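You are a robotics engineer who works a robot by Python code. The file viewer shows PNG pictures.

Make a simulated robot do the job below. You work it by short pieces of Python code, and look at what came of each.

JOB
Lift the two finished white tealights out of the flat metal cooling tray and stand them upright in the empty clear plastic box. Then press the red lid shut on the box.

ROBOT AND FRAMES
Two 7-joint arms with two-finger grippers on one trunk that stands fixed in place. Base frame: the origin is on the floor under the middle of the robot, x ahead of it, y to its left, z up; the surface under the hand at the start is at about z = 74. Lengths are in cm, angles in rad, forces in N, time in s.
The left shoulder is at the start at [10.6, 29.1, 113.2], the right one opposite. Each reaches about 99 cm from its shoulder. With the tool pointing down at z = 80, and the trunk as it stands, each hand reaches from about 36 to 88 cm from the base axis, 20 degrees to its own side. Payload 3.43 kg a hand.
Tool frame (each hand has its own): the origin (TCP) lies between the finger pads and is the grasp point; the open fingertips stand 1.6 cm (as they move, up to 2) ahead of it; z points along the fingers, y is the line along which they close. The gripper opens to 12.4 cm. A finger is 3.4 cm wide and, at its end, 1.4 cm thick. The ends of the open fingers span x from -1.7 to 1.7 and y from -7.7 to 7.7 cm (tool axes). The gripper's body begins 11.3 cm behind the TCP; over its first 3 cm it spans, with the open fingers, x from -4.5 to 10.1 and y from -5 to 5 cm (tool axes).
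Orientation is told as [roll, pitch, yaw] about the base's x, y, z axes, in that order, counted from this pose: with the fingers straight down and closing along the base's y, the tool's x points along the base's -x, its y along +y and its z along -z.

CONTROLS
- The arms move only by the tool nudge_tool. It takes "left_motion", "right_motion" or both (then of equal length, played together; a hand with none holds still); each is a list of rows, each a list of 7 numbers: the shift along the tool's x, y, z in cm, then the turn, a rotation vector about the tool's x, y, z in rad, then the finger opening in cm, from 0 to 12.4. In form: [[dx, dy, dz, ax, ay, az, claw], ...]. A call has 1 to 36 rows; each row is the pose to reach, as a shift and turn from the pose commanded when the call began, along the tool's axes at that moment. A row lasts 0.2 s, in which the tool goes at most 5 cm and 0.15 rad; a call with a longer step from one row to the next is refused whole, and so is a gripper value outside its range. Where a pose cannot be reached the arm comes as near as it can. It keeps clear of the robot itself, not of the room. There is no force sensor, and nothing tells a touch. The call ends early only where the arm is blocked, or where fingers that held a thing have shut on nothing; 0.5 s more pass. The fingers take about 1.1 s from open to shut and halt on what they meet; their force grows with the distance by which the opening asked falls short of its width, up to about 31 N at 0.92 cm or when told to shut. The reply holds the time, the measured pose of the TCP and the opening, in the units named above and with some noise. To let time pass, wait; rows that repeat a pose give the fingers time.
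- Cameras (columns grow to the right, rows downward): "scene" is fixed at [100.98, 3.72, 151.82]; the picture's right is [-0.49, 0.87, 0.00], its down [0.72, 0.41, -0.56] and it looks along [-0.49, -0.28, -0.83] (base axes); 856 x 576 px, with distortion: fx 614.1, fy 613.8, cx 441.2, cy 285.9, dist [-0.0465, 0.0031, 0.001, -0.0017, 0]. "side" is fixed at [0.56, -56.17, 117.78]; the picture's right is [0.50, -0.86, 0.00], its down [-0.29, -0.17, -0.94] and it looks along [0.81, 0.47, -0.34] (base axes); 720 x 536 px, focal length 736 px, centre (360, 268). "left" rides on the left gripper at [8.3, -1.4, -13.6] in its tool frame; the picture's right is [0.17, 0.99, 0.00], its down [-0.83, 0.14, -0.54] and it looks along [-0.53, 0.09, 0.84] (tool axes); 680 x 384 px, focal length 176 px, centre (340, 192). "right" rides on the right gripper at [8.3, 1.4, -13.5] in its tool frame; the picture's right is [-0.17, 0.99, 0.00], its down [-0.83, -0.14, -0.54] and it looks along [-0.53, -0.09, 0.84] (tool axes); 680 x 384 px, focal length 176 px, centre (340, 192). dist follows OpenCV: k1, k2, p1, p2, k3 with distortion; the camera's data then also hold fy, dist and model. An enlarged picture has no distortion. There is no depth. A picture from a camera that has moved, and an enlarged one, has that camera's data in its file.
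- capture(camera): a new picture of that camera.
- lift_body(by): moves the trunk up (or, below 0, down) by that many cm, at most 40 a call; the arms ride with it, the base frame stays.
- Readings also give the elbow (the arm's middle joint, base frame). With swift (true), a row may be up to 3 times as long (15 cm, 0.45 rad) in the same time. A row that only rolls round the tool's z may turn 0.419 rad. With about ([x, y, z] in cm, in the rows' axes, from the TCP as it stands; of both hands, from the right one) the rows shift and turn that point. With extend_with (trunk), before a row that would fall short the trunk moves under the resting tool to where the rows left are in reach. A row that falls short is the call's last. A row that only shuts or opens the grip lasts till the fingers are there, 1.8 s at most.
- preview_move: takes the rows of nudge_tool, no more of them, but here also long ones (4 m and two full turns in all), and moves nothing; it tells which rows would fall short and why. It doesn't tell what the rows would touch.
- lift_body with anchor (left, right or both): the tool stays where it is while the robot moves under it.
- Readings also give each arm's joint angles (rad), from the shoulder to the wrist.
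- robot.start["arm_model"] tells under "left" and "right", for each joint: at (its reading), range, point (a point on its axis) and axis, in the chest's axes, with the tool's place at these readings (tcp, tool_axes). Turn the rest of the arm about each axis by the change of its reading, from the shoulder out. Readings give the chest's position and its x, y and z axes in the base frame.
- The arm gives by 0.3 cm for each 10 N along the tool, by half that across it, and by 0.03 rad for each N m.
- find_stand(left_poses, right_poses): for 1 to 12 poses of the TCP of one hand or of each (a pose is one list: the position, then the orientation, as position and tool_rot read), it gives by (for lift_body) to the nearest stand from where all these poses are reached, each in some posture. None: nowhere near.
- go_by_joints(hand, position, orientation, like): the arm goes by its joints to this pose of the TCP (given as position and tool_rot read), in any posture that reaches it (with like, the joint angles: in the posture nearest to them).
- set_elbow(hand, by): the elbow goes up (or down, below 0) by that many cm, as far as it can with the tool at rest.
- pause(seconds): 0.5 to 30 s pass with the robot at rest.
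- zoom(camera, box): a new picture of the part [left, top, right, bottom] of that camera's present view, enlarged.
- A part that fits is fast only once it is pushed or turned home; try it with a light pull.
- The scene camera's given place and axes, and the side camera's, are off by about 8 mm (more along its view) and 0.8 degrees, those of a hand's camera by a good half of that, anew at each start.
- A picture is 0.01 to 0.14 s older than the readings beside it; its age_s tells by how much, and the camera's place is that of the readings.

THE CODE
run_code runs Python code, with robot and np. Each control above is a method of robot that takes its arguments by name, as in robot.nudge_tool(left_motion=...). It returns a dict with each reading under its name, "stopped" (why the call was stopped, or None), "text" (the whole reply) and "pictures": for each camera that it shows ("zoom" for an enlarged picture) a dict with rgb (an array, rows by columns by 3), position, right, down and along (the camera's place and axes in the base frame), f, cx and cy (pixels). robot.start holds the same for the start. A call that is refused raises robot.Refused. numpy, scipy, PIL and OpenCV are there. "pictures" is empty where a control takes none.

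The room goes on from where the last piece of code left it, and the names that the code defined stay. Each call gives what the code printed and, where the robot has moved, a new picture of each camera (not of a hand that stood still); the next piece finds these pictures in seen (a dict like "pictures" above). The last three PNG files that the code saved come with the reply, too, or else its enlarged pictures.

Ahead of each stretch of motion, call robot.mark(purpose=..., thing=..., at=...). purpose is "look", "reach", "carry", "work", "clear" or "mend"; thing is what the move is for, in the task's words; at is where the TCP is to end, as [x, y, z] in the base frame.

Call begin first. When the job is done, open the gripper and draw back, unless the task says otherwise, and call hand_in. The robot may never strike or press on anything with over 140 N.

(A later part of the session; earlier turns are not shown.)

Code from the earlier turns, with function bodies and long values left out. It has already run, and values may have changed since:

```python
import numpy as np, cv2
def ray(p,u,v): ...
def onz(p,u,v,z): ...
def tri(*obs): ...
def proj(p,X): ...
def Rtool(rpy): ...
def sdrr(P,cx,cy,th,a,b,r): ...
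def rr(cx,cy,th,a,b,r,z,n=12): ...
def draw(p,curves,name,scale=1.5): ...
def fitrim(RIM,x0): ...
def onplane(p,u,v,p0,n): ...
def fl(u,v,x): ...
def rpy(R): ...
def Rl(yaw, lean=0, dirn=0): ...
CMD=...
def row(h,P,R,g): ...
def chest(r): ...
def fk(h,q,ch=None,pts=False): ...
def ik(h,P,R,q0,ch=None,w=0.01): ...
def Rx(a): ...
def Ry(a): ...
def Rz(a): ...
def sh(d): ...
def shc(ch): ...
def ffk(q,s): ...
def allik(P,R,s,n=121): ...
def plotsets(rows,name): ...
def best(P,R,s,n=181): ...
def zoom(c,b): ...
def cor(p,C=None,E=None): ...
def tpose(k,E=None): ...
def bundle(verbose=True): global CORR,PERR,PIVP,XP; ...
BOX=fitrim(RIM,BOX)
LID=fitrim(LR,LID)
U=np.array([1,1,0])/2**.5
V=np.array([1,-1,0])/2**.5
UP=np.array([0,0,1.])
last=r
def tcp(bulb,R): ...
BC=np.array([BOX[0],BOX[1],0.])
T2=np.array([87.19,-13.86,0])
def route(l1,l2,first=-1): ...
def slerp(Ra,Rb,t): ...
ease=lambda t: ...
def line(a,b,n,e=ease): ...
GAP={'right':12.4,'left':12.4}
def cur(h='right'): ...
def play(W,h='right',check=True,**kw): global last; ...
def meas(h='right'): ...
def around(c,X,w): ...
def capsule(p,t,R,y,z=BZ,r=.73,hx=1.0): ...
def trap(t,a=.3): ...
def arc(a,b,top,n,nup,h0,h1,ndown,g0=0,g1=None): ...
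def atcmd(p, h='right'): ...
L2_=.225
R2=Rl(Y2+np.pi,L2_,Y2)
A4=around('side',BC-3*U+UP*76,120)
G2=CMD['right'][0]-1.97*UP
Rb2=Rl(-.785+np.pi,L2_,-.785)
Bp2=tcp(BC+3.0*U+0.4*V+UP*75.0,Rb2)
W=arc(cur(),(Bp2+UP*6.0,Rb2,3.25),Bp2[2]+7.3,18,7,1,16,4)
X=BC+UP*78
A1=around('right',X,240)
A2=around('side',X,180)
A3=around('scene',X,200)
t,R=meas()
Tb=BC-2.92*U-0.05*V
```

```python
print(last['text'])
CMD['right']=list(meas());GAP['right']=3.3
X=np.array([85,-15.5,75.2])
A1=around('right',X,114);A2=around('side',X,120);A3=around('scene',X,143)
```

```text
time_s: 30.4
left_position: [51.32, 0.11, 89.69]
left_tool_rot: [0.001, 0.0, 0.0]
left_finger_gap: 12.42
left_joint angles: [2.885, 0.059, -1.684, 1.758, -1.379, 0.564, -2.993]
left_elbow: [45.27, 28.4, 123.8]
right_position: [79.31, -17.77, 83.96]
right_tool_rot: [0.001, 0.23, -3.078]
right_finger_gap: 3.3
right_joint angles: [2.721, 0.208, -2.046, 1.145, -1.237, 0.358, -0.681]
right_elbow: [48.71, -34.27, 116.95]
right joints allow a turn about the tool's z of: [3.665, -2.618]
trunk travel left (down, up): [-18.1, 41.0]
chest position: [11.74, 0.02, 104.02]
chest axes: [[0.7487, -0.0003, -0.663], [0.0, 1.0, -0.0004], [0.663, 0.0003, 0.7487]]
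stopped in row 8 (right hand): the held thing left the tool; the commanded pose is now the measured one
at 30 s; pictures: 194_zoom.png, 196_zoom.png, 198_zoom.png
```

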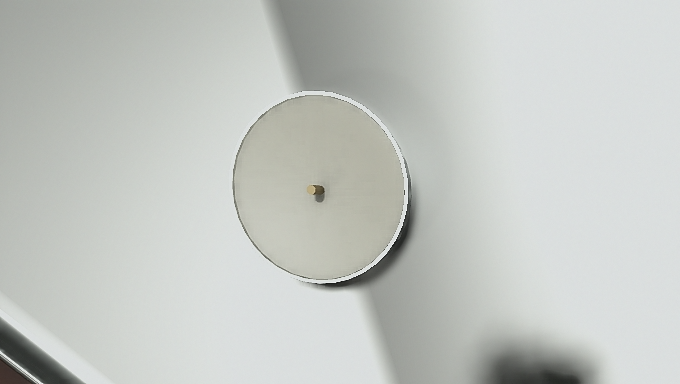

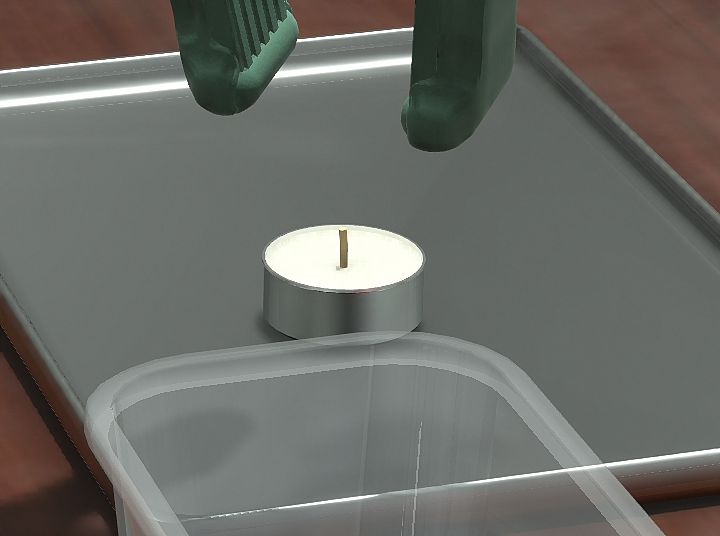

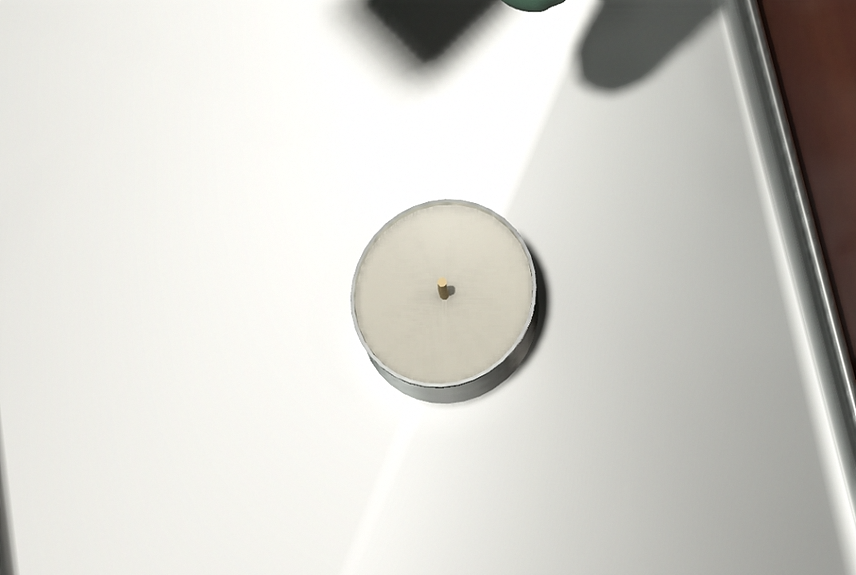

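```python
X,e=tri((cor(A1),320,189),(cor(A2),344,267),(cor(A3),444.5,295));print(X,e,onz(cor(A1),320,189,75.21),onz(cor(A3),444.5,295,75.21))
T2n=np.array([X[0],X[1],0])
for yaw in (.3,.5,.7,.9):
  for l in (.1,.12,.14,.16,.18,.2):
    R=Rl(yaw+np.pi,l,yaw)
    W=[(tcp(T2n+UP*77.3,R),R),(tcp(T2n+UP*74.7,R),R),(tcp(T2n+UP*77.5,R)-.2*U,R),(tcp(T2n+UP*81,R)-3*U,R)]
    t=robot.preview_move(right_motion=[row('right',P,R,4.4) for P,R in W])['text']
    print(yaw,l,t[:130],best(W[1][0],R,shc(chest(last))))
    if 'short' not in t: break
```

```text
[ 85.04 -15.09  75.15] [0.07, 0.03, 0.06] [ 85.1  -15.08  75.21] [ 85.01 -15.12  75.21]
0.3 0.1 right hand would fall short: row 1, 2, 3, 4 (row 1: the arm would meet the robot's body; short by 2.6 cm and 0.087 rad; the last p (None, -1)
0.3 0.12 right hand would fall short: row 1, 2, 3 (row 1: the arm would meet the robot's body; short by 2.0 cm and 0.07 rad; the last pose  (array([ 2.49, -0.17, -2.55,  0.44, -1.05,  0.93, -1.03]), np.float64(0.01))
0.3 0.14 right hand would fall short: row 1, 2, 3 (row 1: the arm would meet the robot's body; short by 1.6 cm and 0.052 rad; another postu (array([ 2.48, -0.15, -2.43,  0.41, -1.15,  0.83, -1.13]), np.float64(0.13))
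0.3 0.16 right hand would fall short: row 1 (row 1: the arm would meet the robot's body; short by 1.0 cm and 0.035 rad; another posture of  (array([ 2.48, -0.11, -2.3 ,  0.46, -1.19,  0.7 , -1.17]), np.float64(0.26))
0.3 0.18 every row is in reach (array([ 2.52, -0.05, -2.24,  0.6 , -1.15,  0.61, -1.1 ]), np.float64(0.32))
0.5 0.1 right hand would fall short: row 1, 2, 3, 4 (row 1: the arm would meet the robot's body; short by 2.5 cm and 0.157 rad; the last p (None, -1)
0.5 0.12 right hand would fall short: row 1, 2, 3 (row 1: the arm would meet the robot's body; short by 2.0 cm and 0.105 rad; the last pose (array([ 2.49, -0.16, -2.56,  0.43, -1.03,  0.96, -1.23]), np.float64(0.01))
0.5 0.14 right hand would fall short: row 1, 2, 3 (row 1: the arm would meet the robot's body; short by 1.4 cm and 0.087 rad; another postu (array([ 2.49, -0.13, -2.45,  0.44, -1.1 ,  0.86, -1.3 ]), np.float64(0.12))
0.5 0.16 every row is in reach (array([ 2.47, -0.12, -2.31,  0.4 , -1.2 ,  0.75, -1.4 ]), np.float64(0.25))
0.7 0.1 right hand would fall short: row 1, 2, 3 (row 1: the arm would meet the robot's body; short by 2.4 cm and 0.192 rad; another postu (None, -1)
0.7 0.12 right hand would fall short: row 1, 2, 3 (row 1: the arm would meet the robot's body; short by 1.9 cm and 0.14 rad; another postur (None, -1)
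0.7 0.14 right hand would fall short: row 1, 2, 3 (row 1: the arm would meet the robot's body; short by 1.6 cm and 0.122 rad; another postu (array([ 2.49, -0.13, -2.49,  0.44, -1.06,  0.92, -1.47]), np.float64(0.08))
0.7 0.16 every row is in reach (array([ 2.47, -0.12, -2.38,  0.4 , -1.15,  0.84, -1.57]), np.float64(0.19))
0.9 0.1 right hand would fall short: row 1, 2, 3 (row 1: the arm would meet the robot's body; short by 1.8 cm and 0.192 rad; another postu (None, -1)
0.9 0.12 right hand would fall short: row 1, 2, 3 (row 1: the arm would meet the robot's body; short by 1.3 cm and 0.14 rad; another postur (None, -1)
0.9 0.14 right hand would fall short: row 1, 2, 3 (row 1: the arm would meet the robot's body; short by 0.9 cm and 0.087 rad; another postu (array([ 2.49, -0.13, -2.55,  0.45, -0.97,  1.  , -1.6 ]), np.float64(0.02))
0.9 0.16 right hand would fall short: row 1 (row 1: the arm would meet the robot's body; short by 1.1 cm and 0.105 rad; another posture of  (array([ 2.49, -0.11, -2.47,  0.45, -1.04,  0.93, -1.67]), np.float64(0.1))
0.9 0.18 every row is in reach (array([ 2.48, -0.09, -2.37,  0.44, -1.1 ,  0.86, -1.73]), np.float64(0.19))
at 30 s; pictures: scene, side
```

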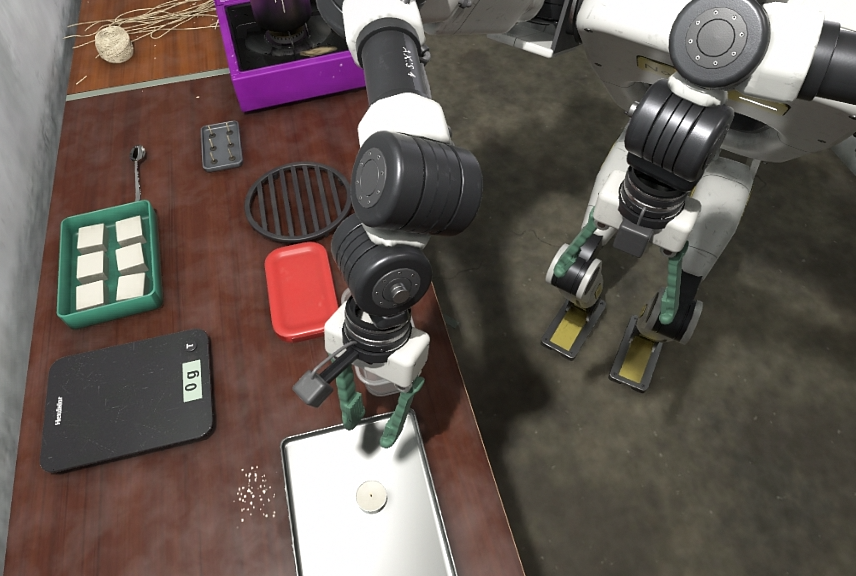

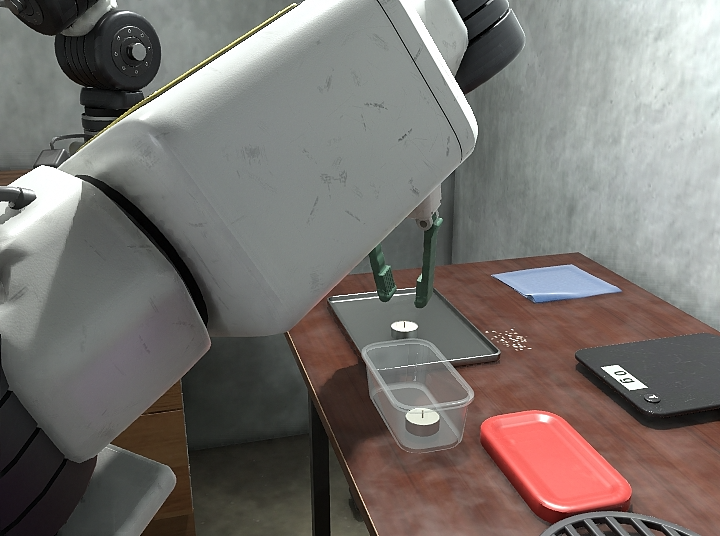

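```python
T2n=np.array([85.06,-15.1,0]);Y2=.6;L2_=.17
R2=Rl(Y2+np.pi,L2_,Y2);fw=np.array([np.cos(Y2),np.sin(Y2),0]);G2=tcp(T2n+.15*fw+UP*74.87,R2)
robot.mark(purpose='mend',thing='second white tealight',at=[float(a) for a in G2])
a=cur();W=arc(a,(G2,R2,5.0),a[0][2],12,1,0,7,12,0,4)
for w in W: print(np.round([(w[0]-G2)@U,(w[0]-G2)@V,w[0][2]-2.6],1),end=' ')
play(W)
A1=around('right',T2n+UP*75,114);A2=around('side',T2n+UP*76,120);A3=around('scene',T2n+UP*75,143)
t,R=meas()
for p,n in((A1,'b1.png'),(A2,'b2.png'),(A3,'b3.png')):
    draw(p,[capsule(p,t,R,3.25),capsule(p,t,R,-3.25),rr(*T2n[:2],0,1.92,1.92,1.92,75.38),rr(*T2n[:2],0,1.9,1.9,1.9,73.95)],n,1.5)
```

```text
[-5.5 -2.  81.2] [-4.7 -1.7 80.9] [-3.5 -1.3 80.3] [-2.3 -0.9 79.5] [-1.1 -0.4 78.6] [-0.3 -0.1 77.7] [ 0.   0.  76.7] [ 0.   0.  75.8] [ 0.   0.  75.1] [ 0.   0.  74.5] [ 0.   0.  74.1] [ 0.  0. 74.] t 33.5 stopped None pos [84.93, -15.24, 76.62] err [-0.01 -0.06  0.04] roterr(mrad) [1.63 1.12 2.93] gap 4.98 q [2.576, -0.049, -2.477, 0.688, -0.888, 0.826, -1.183] chest [11.74, -0.02, 104.02]
at 33 s; pictures: scene, right, side, b1.png, b2.png, b3.png
```

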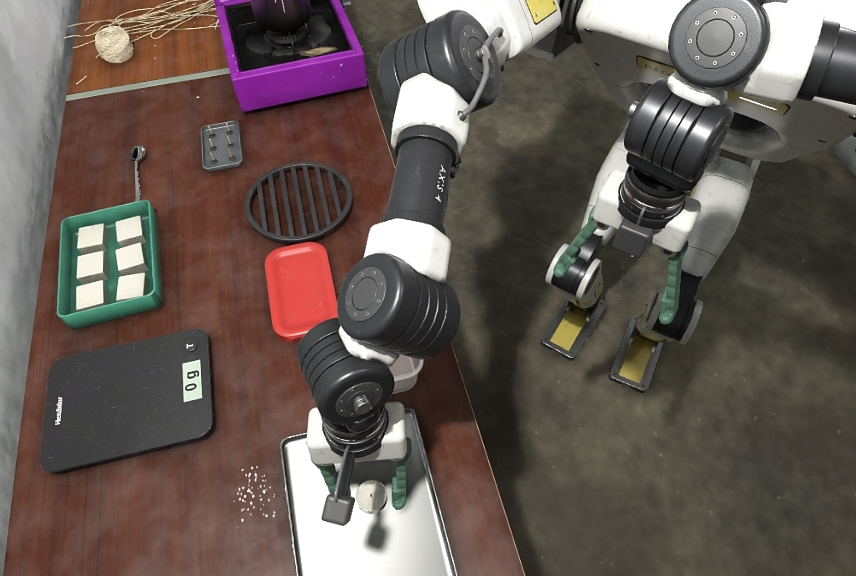

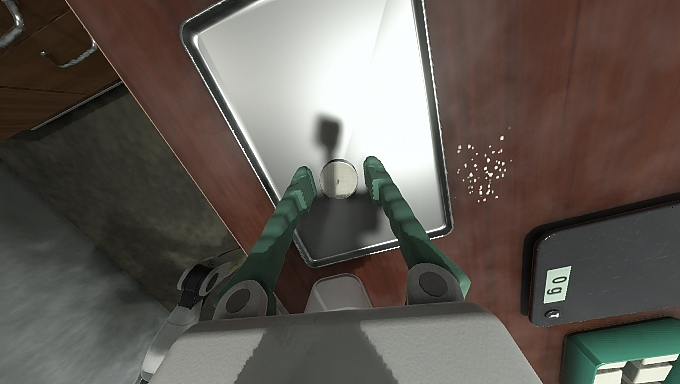

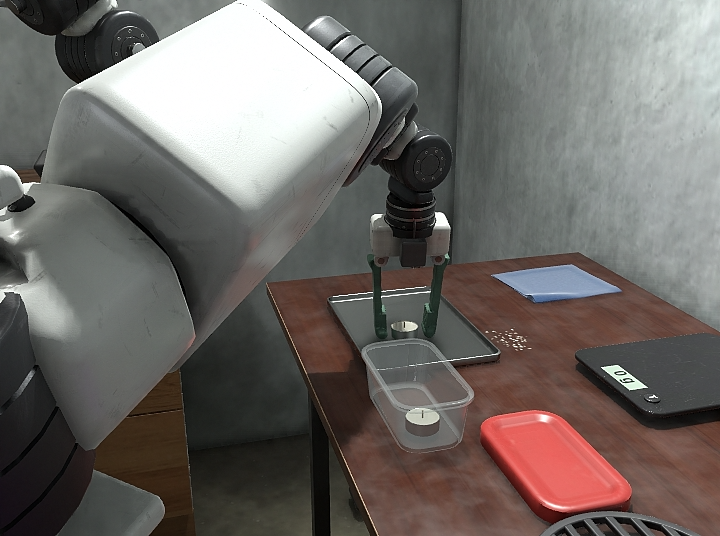

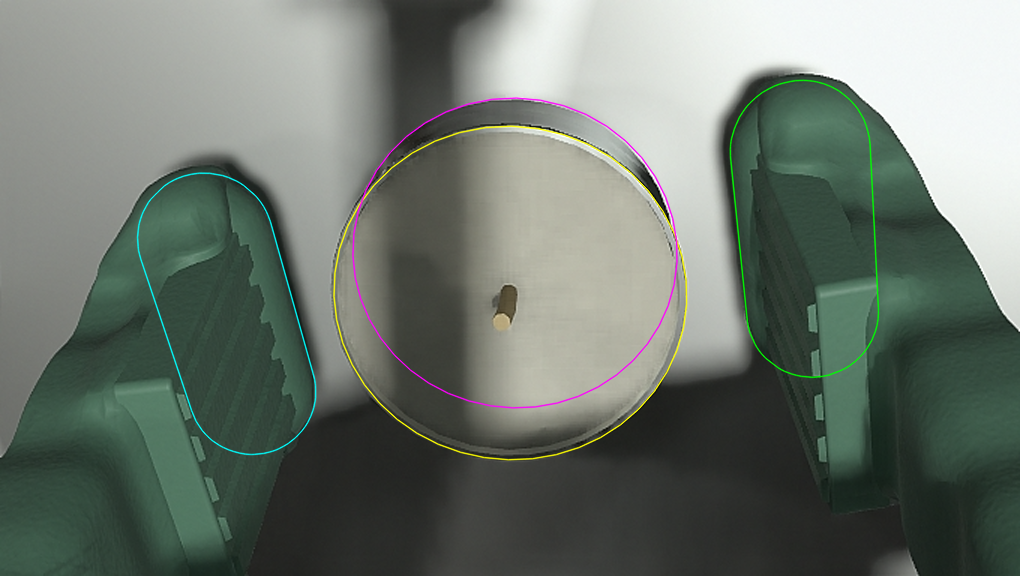

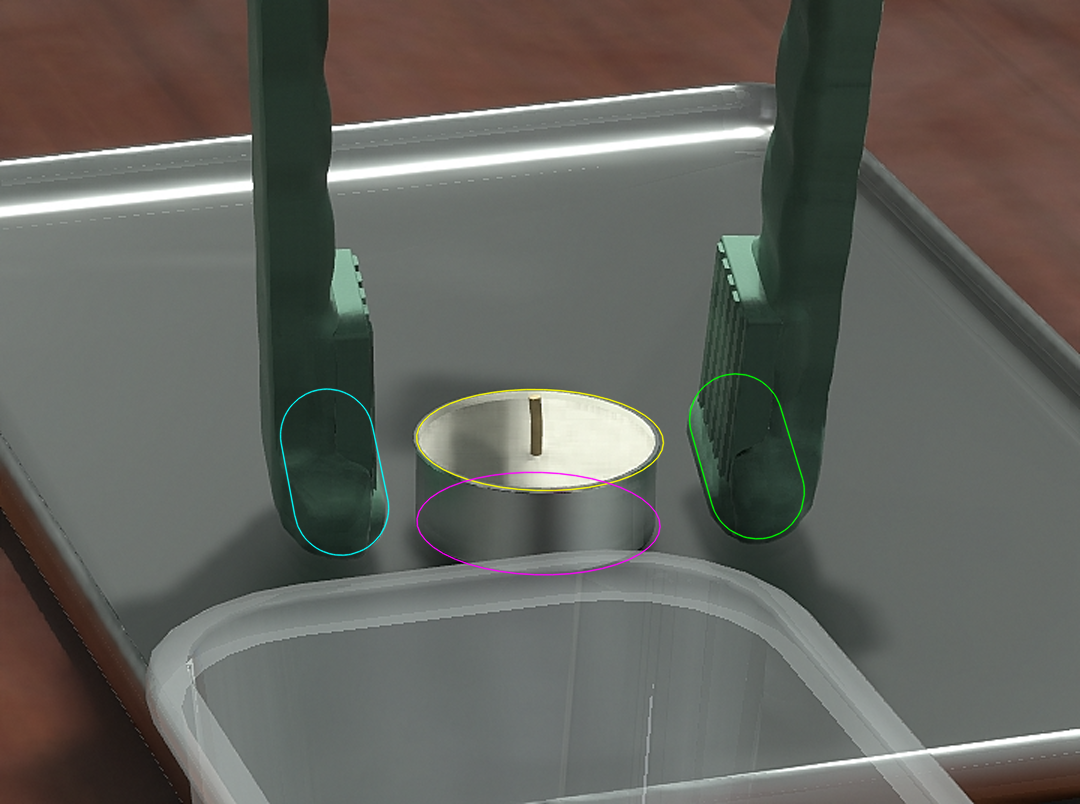

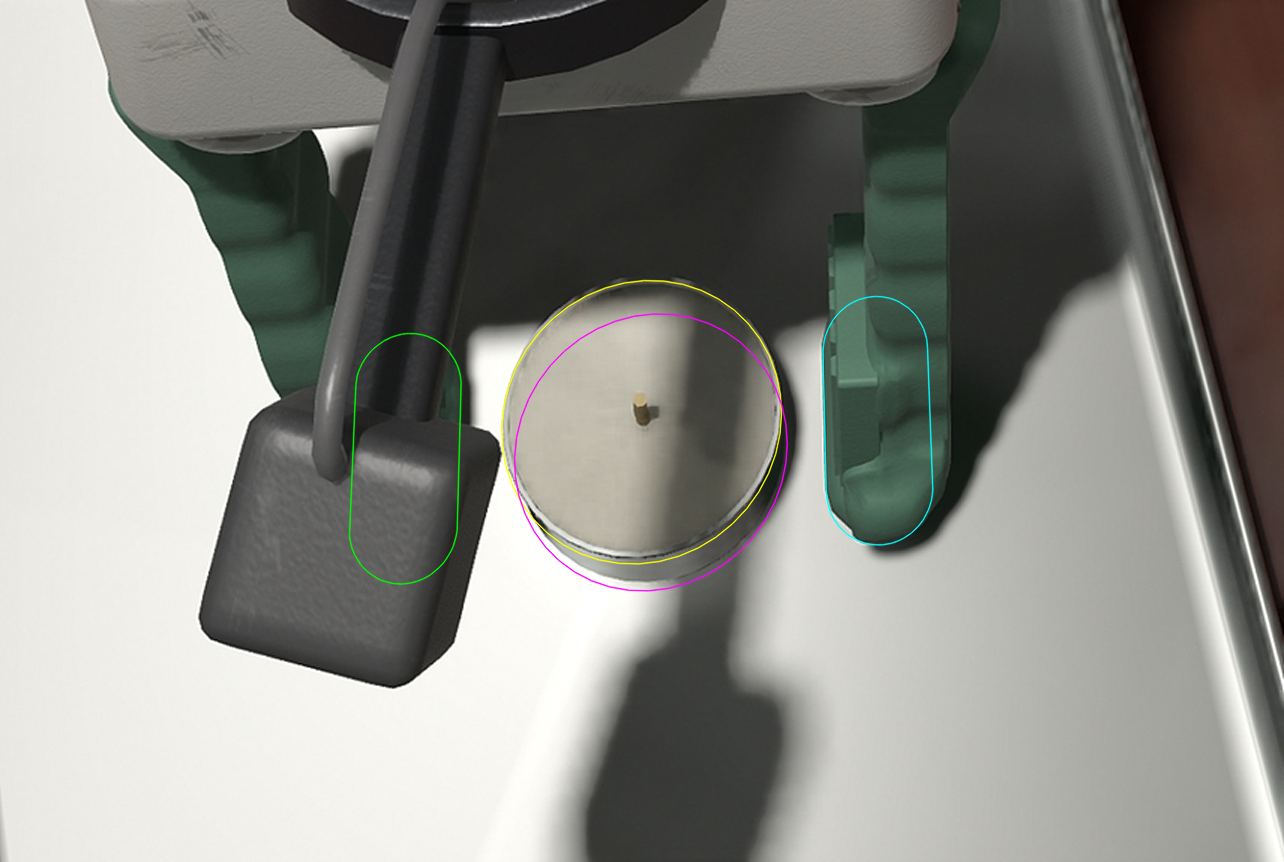

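```python
play([(G2,R2,3.25)]*2+line((G2,R2,3.25),(G2+1.8*UP-.3*U,R2,3.25),4))
X=T2n+UP*76.8-.3*U
A1=around('right',X,114);A2=around('side',X,120)
```

```text
t 35.4 stopped None pos [84.71, -15.38, 78.43] err [-0.02  0.01  0.05] roterr(mrad) [0.49 2.76 2.93] gap 3.76 q [2.59, -0.047, -2.435, 0.668, -0.967, 0.824, -1.246] chest [11.71, 0.05, 104.04]
at 35 s; pictures: scene, right, side, 230_zoom.png, 232_zoom.png
```

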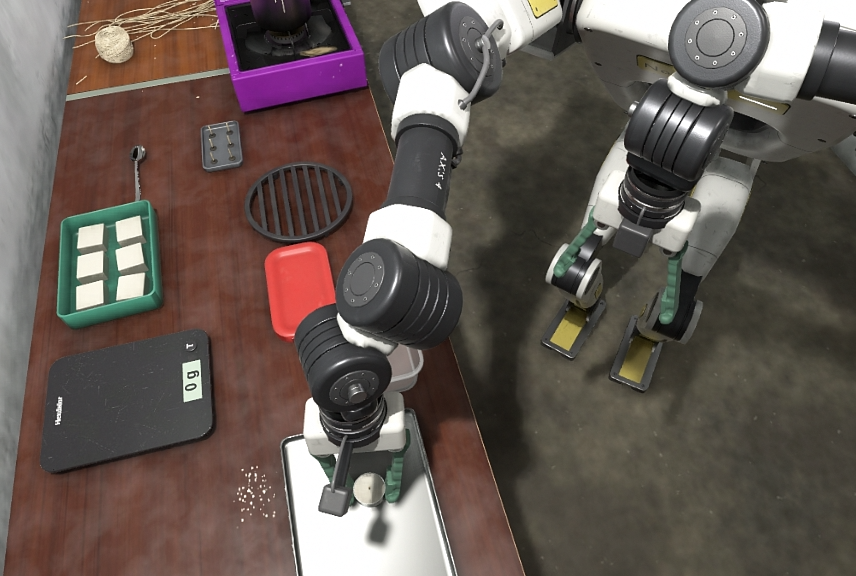

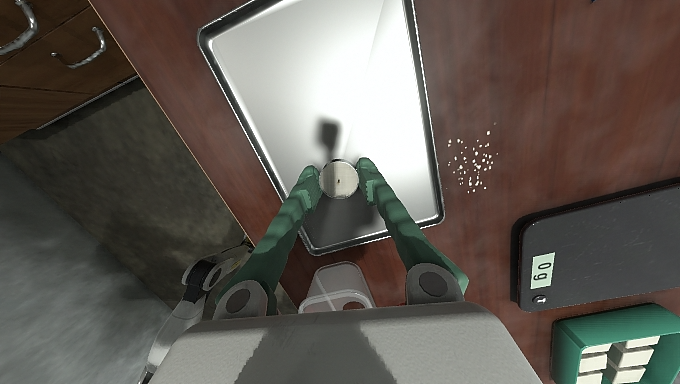

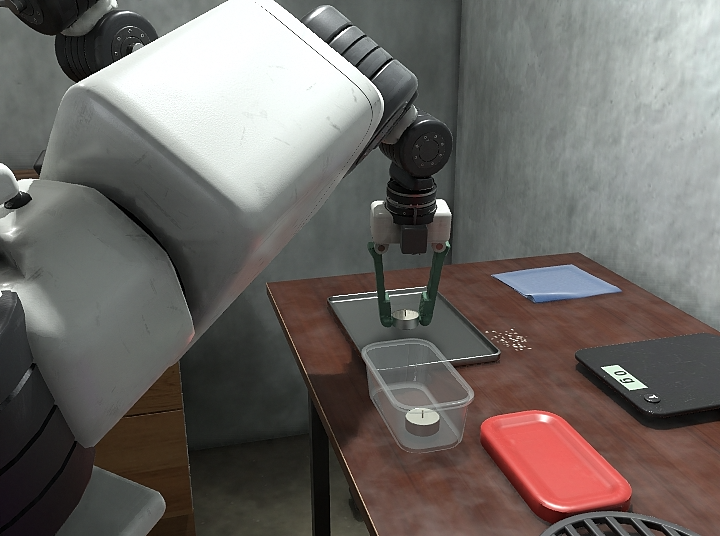

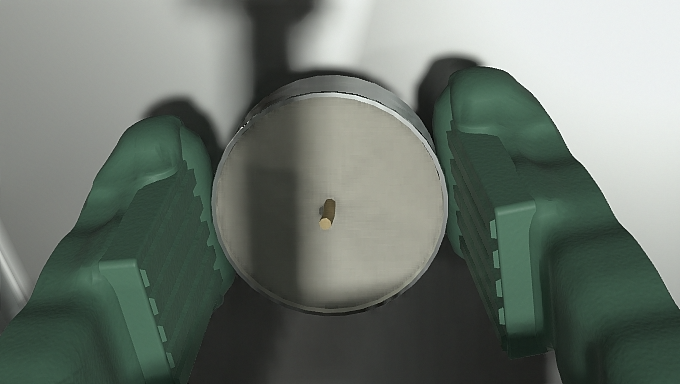

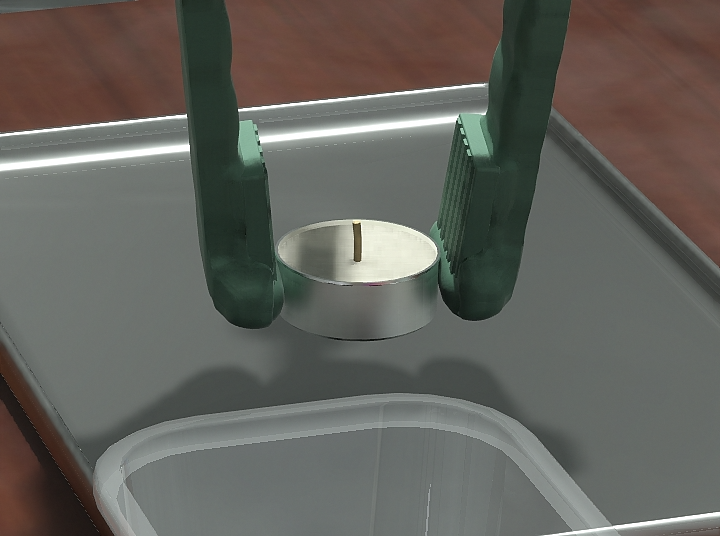

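```python
Rb2=Rl(-.785+np.pi,L2_,-.785)
Bp2=tcp(BC+3.0*U+0.3*V+UP*74.86,Rb2)
robot.mark(purpose='carry',thing='second white tealight',at=[float(a) for a in Bp2])
W=arc(cur(),(Bp2+UP*6.0,Rb2,3.25),Bp2[2]+7.3,17,6,0,15,4)
for w in W: print(np.round([(w[0]-BC)@U,(w[0]-BC)@V,w[0][2]-2.65],1),end=' ')
play(W)
X=BC+UP*78
A1=around('right',X,240);A2=around('side',X,180);A3=around('scene',X,200)
t,R=meas()
for p,n in((A1,'b1.png'),(A2,'b2.png'),(A3,'b3.png')):
    draw(p,[capsule(p,t,R,2.62),capsule(p,t,R,-2.62),rr(*Tb[:2],0,1.92,1.92,1.92,75.35),rr(*BOX)],n,1.2)
```

```text
[19.8  5.7 76.1] [19.3  5.6 77.1] [18.4  5.3 78.5] [17.1  4.8 79.8] [15.6  4.3 80.8] [13.9  3.7 81.2] [12.3  3.2 81.2] [10.7  2.6 81.2] [ 9.1  2.1 81.2] [ 7.5  1.5 81.2] [ 5.9  1.  81.2] [ 4.6  0.6 81.2] [ 3.7  0.3 81.2] [ 3.2  0.1 81. ] [ 3.   0.  80.6] [ 3.   0.  80.1] [ 3.   0.  79.9] t 39.1 stopped None pos [68.63, -23.32, 82.57] err [ 0.03 -0.    0.  ] roterr(mrad) [-1.39  2.8  -0.1 ] gap 3.76 q [2.817, 0.36, -2.072, 1.578, -1.333, 0.326, 0.356] chest [11.81, 0.0, 103.89]
at 39 s; pictures: scene, right, side, b1.png, b2.png, b3.png
```

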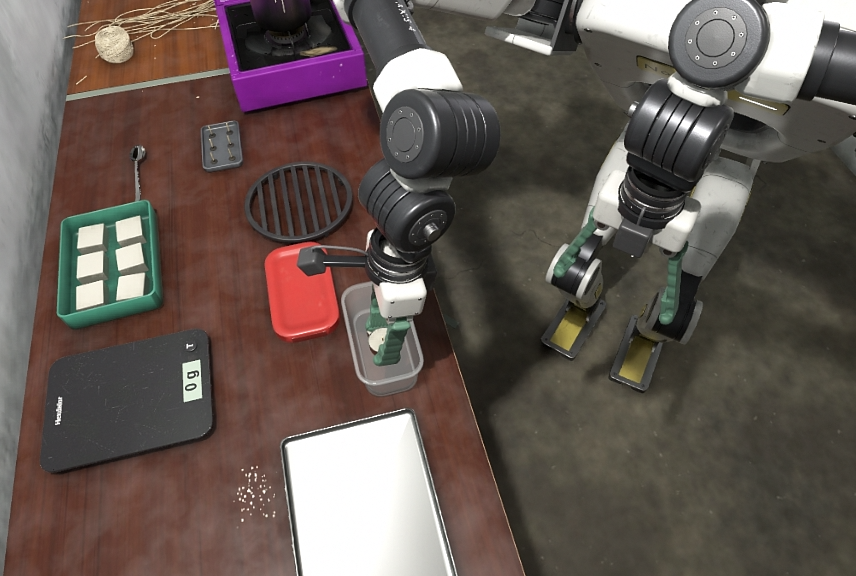

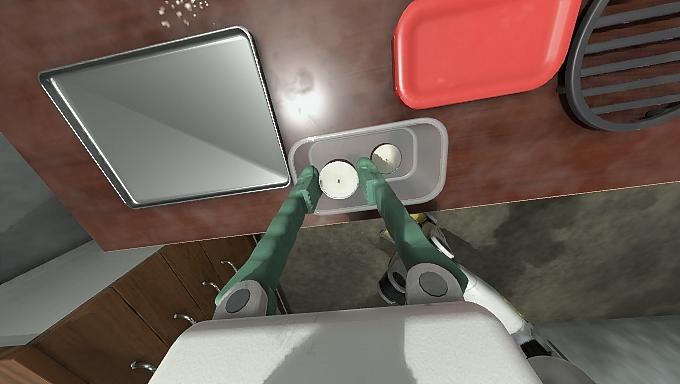

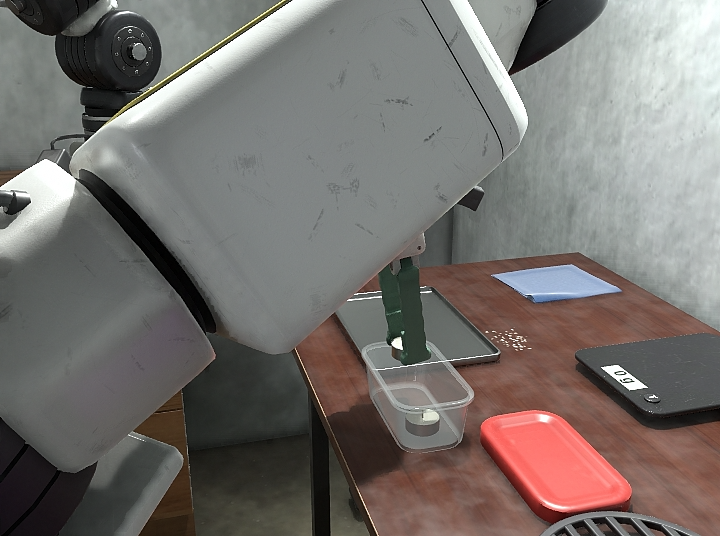

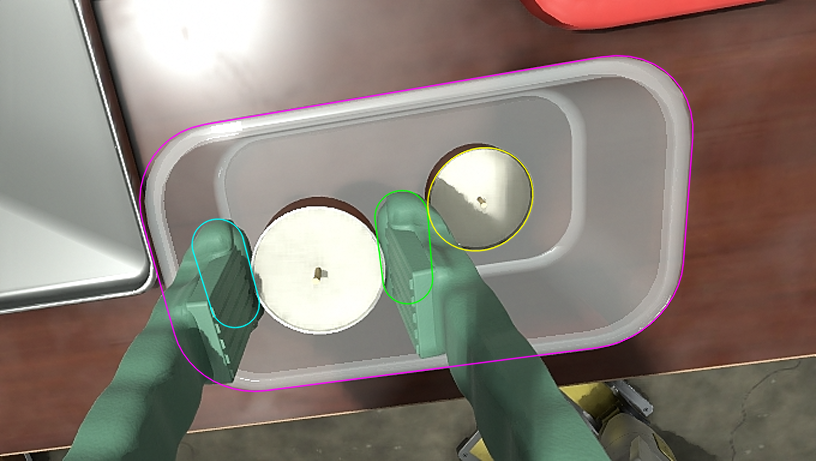

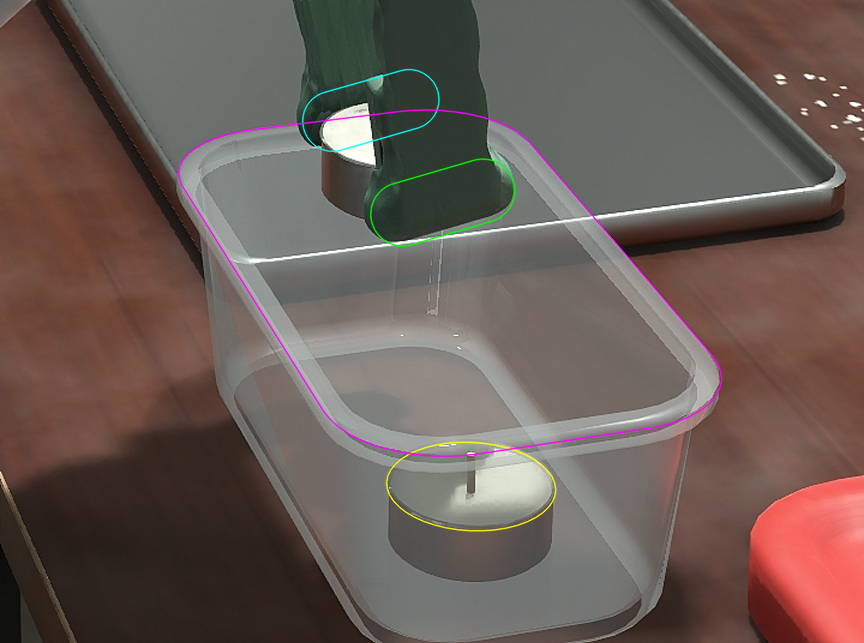

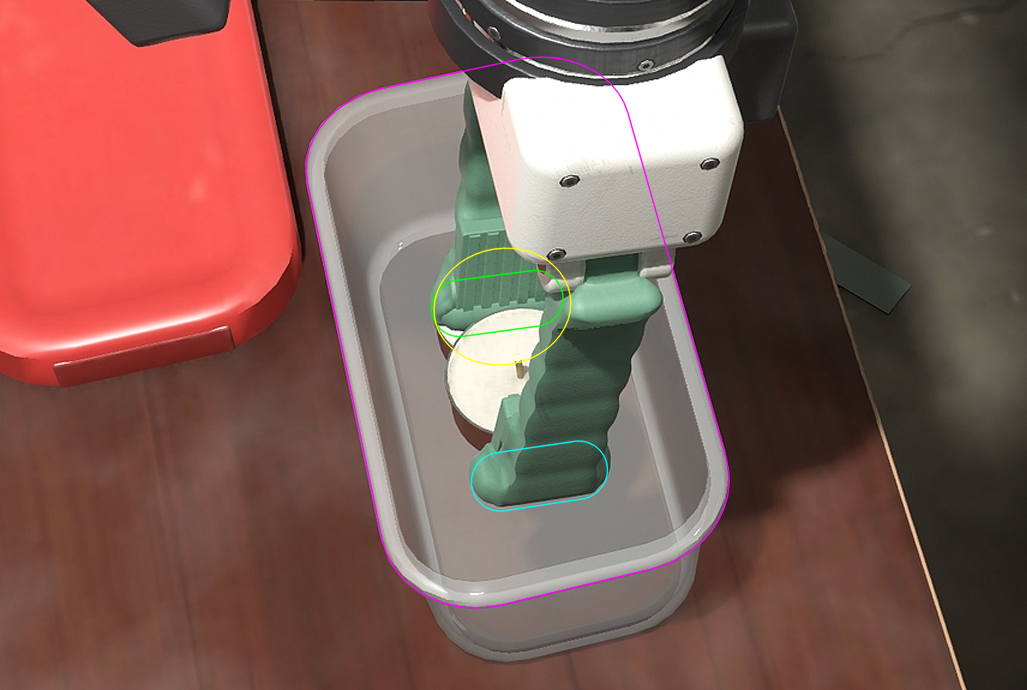

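```python
Bp2=Bp2-0.03*UP
play(line(cur(),(Bp2,Rb2,3.25),7))
X=BC+UP*77
A1=around('right',X,280);A2=around('side',X,180);A3=around('scene',X,200)
for p,n in((A1,'b1.png'),(A2,'b2.png'),(A3,'b3.png')):
    draw(p,[rr(*Tb[:2],0,1.92,1.92,1.92,75.35),rr(*BOX)],n,1.2)
```

```text
t 41.0 stopped None pos [68.58, -23.31, 76.79] err [-0.02  0.01  0.25] roterr(mrad) [-0.69  2.1   2.07] gap 3.76 q [2.714, 0.367, -2.084, 1.595, -1.278, 0.225, 0.389] chest [11.81, 0.01, 103.89]
at 41 s; pictures: scene, right, side, b1.png, b2.png, b3.png
```

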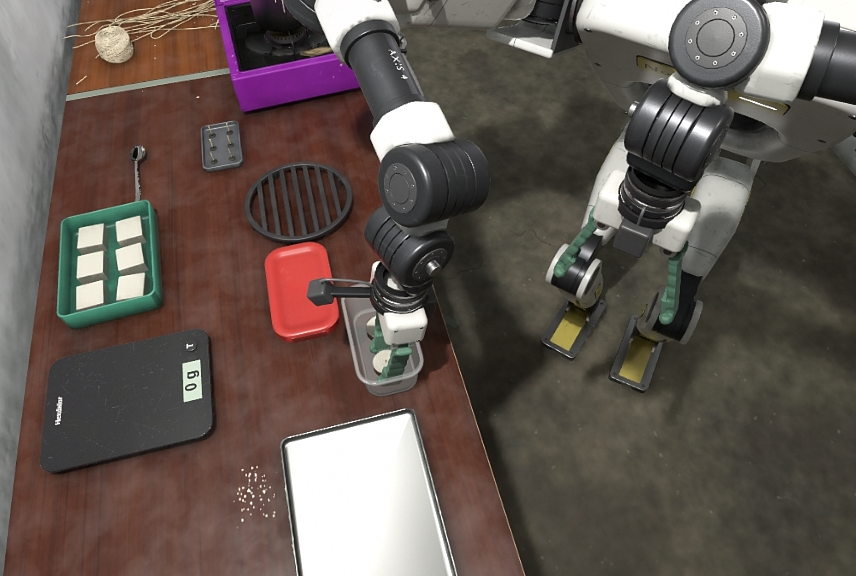

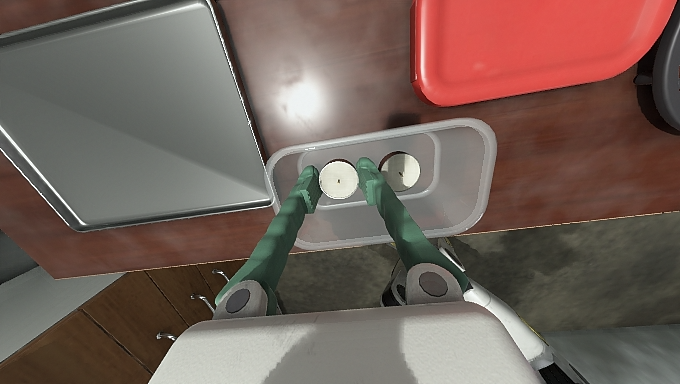

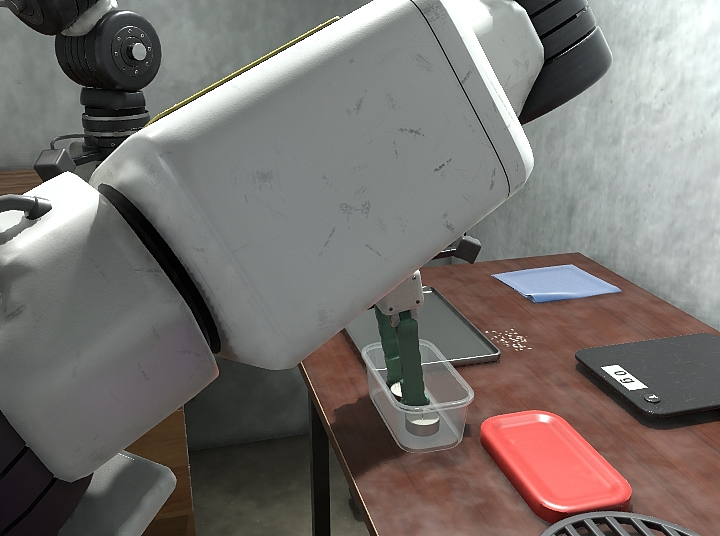

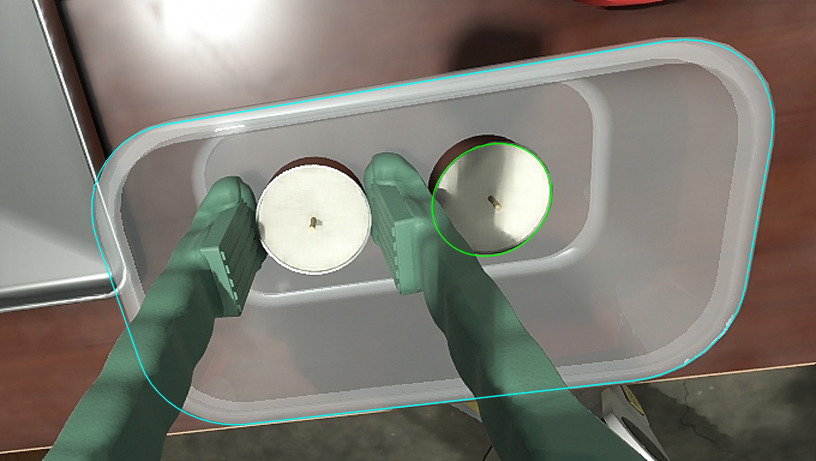

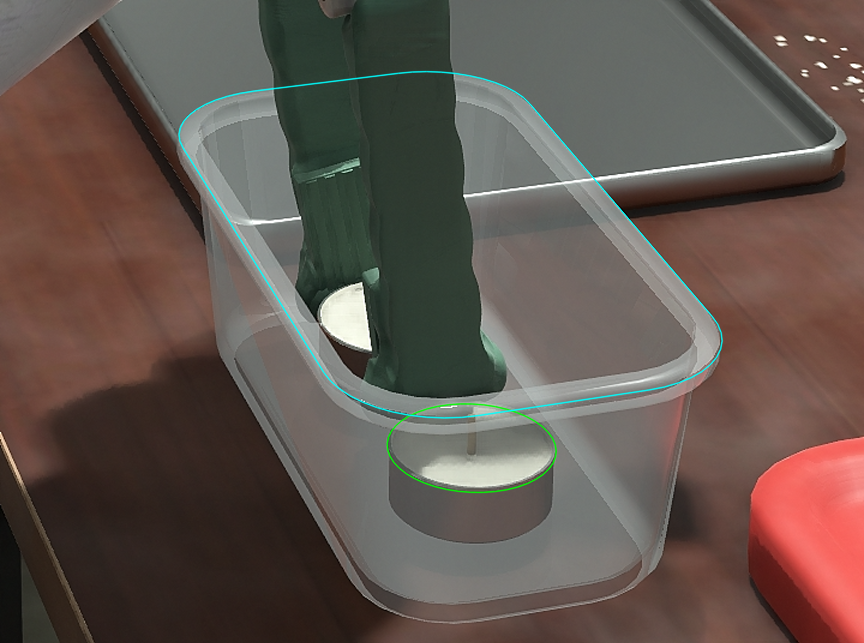

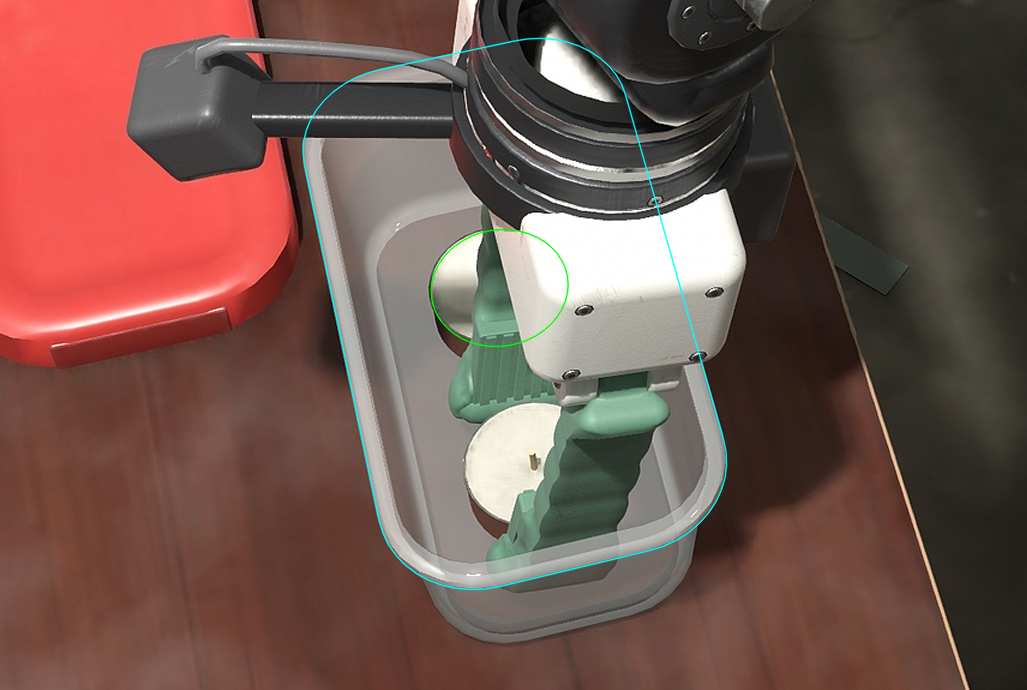

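```python
robot.mark(purpose='clear',thing='second white tealight',at=[float(a) for a in Bp2+UP*7])
B_=Bp2+0.12*UP
r=play([(B_,Rb2,4.2)]*3+line((B_,Rb2,4.2),(Bp2+UP*7.2,Rb2,4.2),6))
HB3=around('right',BC+UP*77,220)
LC=np.array([64.27,-41.70,0]);RL=Rl(np.radians(44.9)+np.pi)
GL=LC+UP*(73.47+2.36+0.1)
W=arc(cur(),(GL+2.8*UP,RL,11.2),Bp2[2]+7.6,18,3,0,16,8,2,14)
for w in W: print(np.round([(w[0]-BC)@U,(w[0]-BC)@V,w[0][2]-2.55],1),end=' ')
if r['stopped'] is None:
    robot.mark(purpose='reach',thing='red lid',at=[float(a) for a in GL])
    play(W)
X=LC+UP*75
A1=around('right',X,340);A2=around('side',X,220);A3=around('scene',BC+UP*77,200)
draw(A1,[rr(*LID),rr(*LID[:6],73.47),rr(*BOX)],'b1.png',1.6)
draw(HB3,[rr(*BOX)],'b2.png',1.2)
draw(A3,[rr(*BOX)],'b3.png',1.2)
```

```text
t 43.2 stopped None pos [68.56, -23.33, 83.86] err [-0.04 -0.01  0.12] roterr(mrad) [-0.69  2.1   2.07] gap 4.16 q [2.831, 0.36, -2.058, 1.569, -1.356, 0.339, 0.344] chest [11.81, 0.0, 103.88]
[ 2.9  0.1 81.3] [ 2.4  0.4 81.5] [ 1.7  0.8 81.6] [ 0.6  1.5 81.6] [-0.7  2.3 81.6] [-2.2  3.2 81.6] [-3.6  4.1 81.6] [-5.   5.  81.6] [-6.5  5.9 81.6] [-7.9  6.7 81.6] [-9.3  7.6 81.4] [-10.7   8.5  80.8] [-11.7   9.1  79.9] [-12.5   9.6  78.9] [-12.9   9.8  77.8] [-13.1   9.9  77. ] [-13.1   9.9  76.4] [-13.1   9.9  76.2] t 47.0 stopped None pos [64.26, -41.69, 78.84] err [-0.01  0.01  0.11] roterr(mrad) [-4.25 -1.4  -2.06] gap 11.18 q [2.84, 0.775, -2.206, 1.618, -1.319, 0.365, -1.587] chest [11.8, -0.01, 103.9]
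at 47 s; pictures: scene, right, side, b1.png, b2.png, b3.png
```

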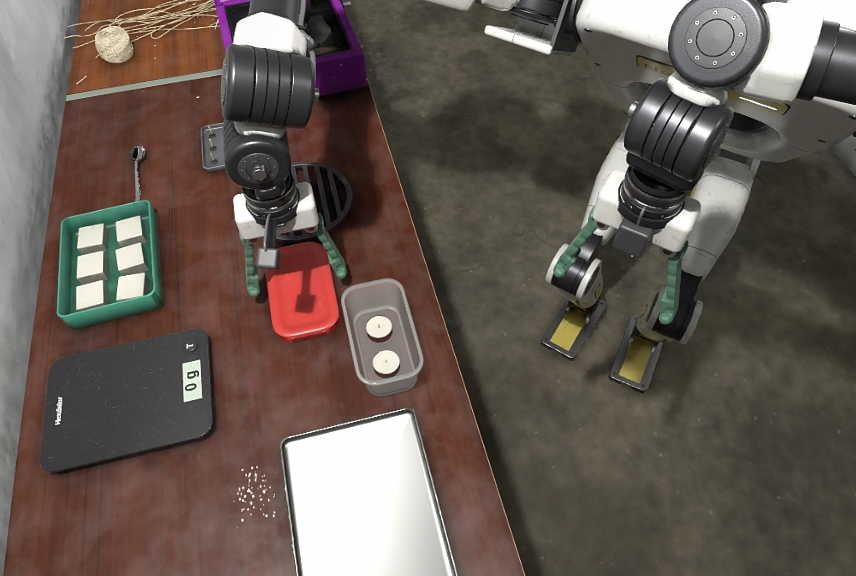

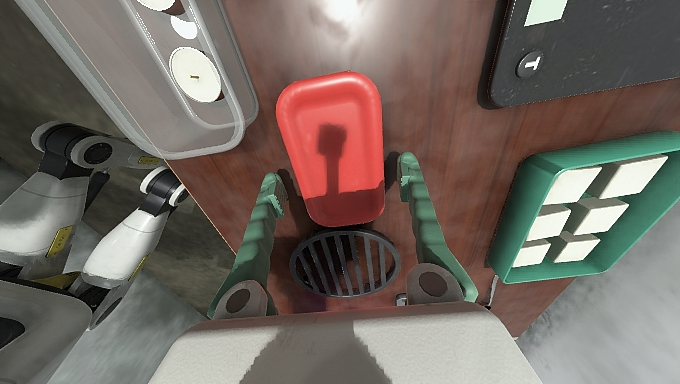

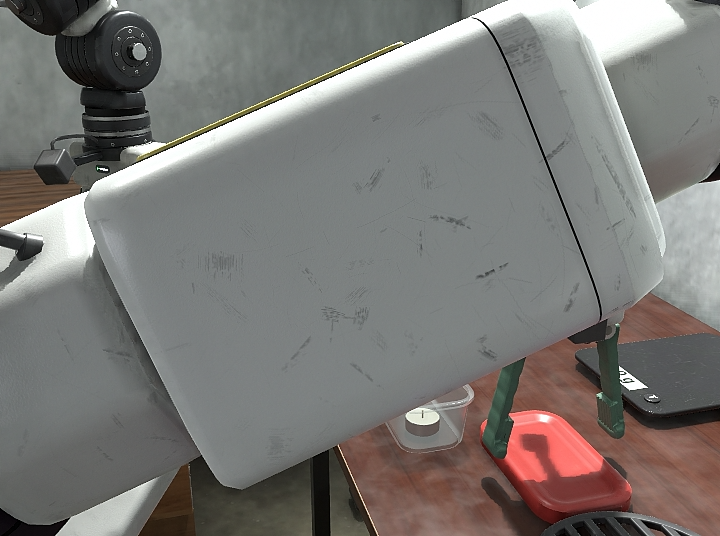

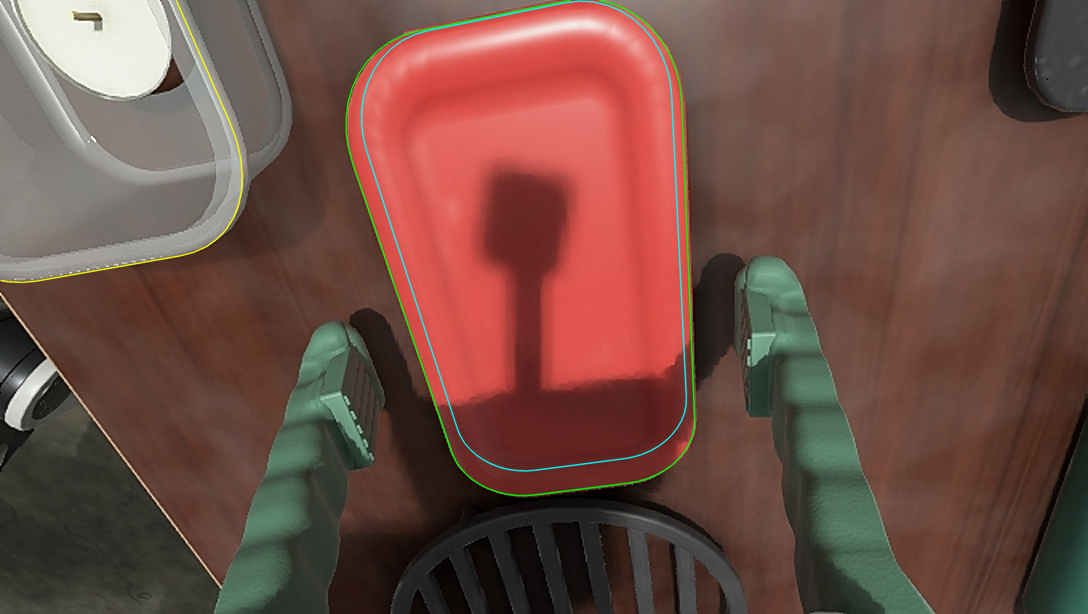

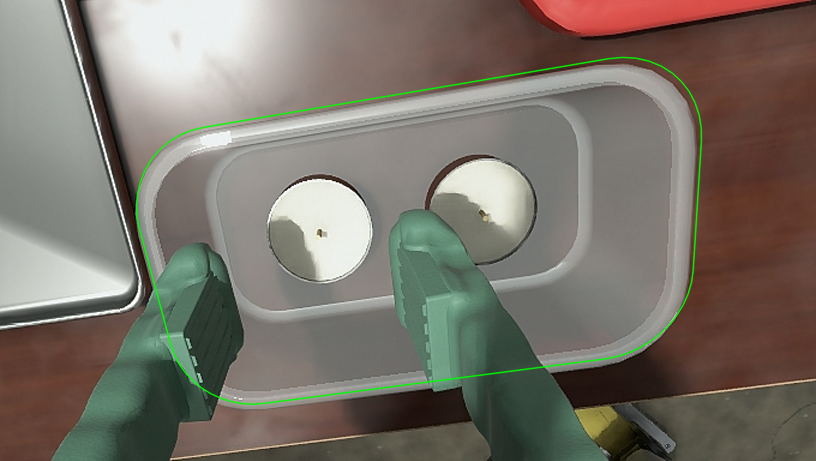

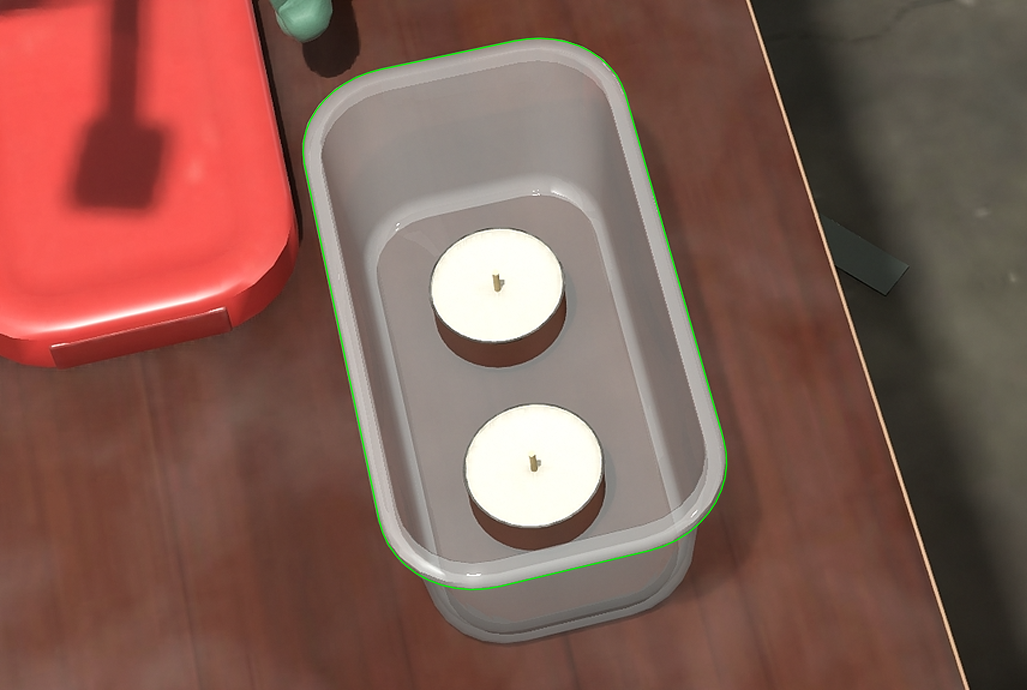

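```python
t,R=meas()
draw(A2,[capsule(A2,t,R,6.35,1.49),capsule(A2,t,R,-6.35,1.49),rr(*LID),rr(*LID[:6],73.47)],'b1.png',1.6)
A3=around('scene',LC+UP*75,200)
draw(A3,[capsule(A3,t,R,6.35,1.49),capsule(A3,t,R,-6.35,1.49),rr(*LID),rr(*LID[:6],73.47)],'b2.png',1.3)
```

```text
at 47 s; pictures: b1.png, b2.png
```

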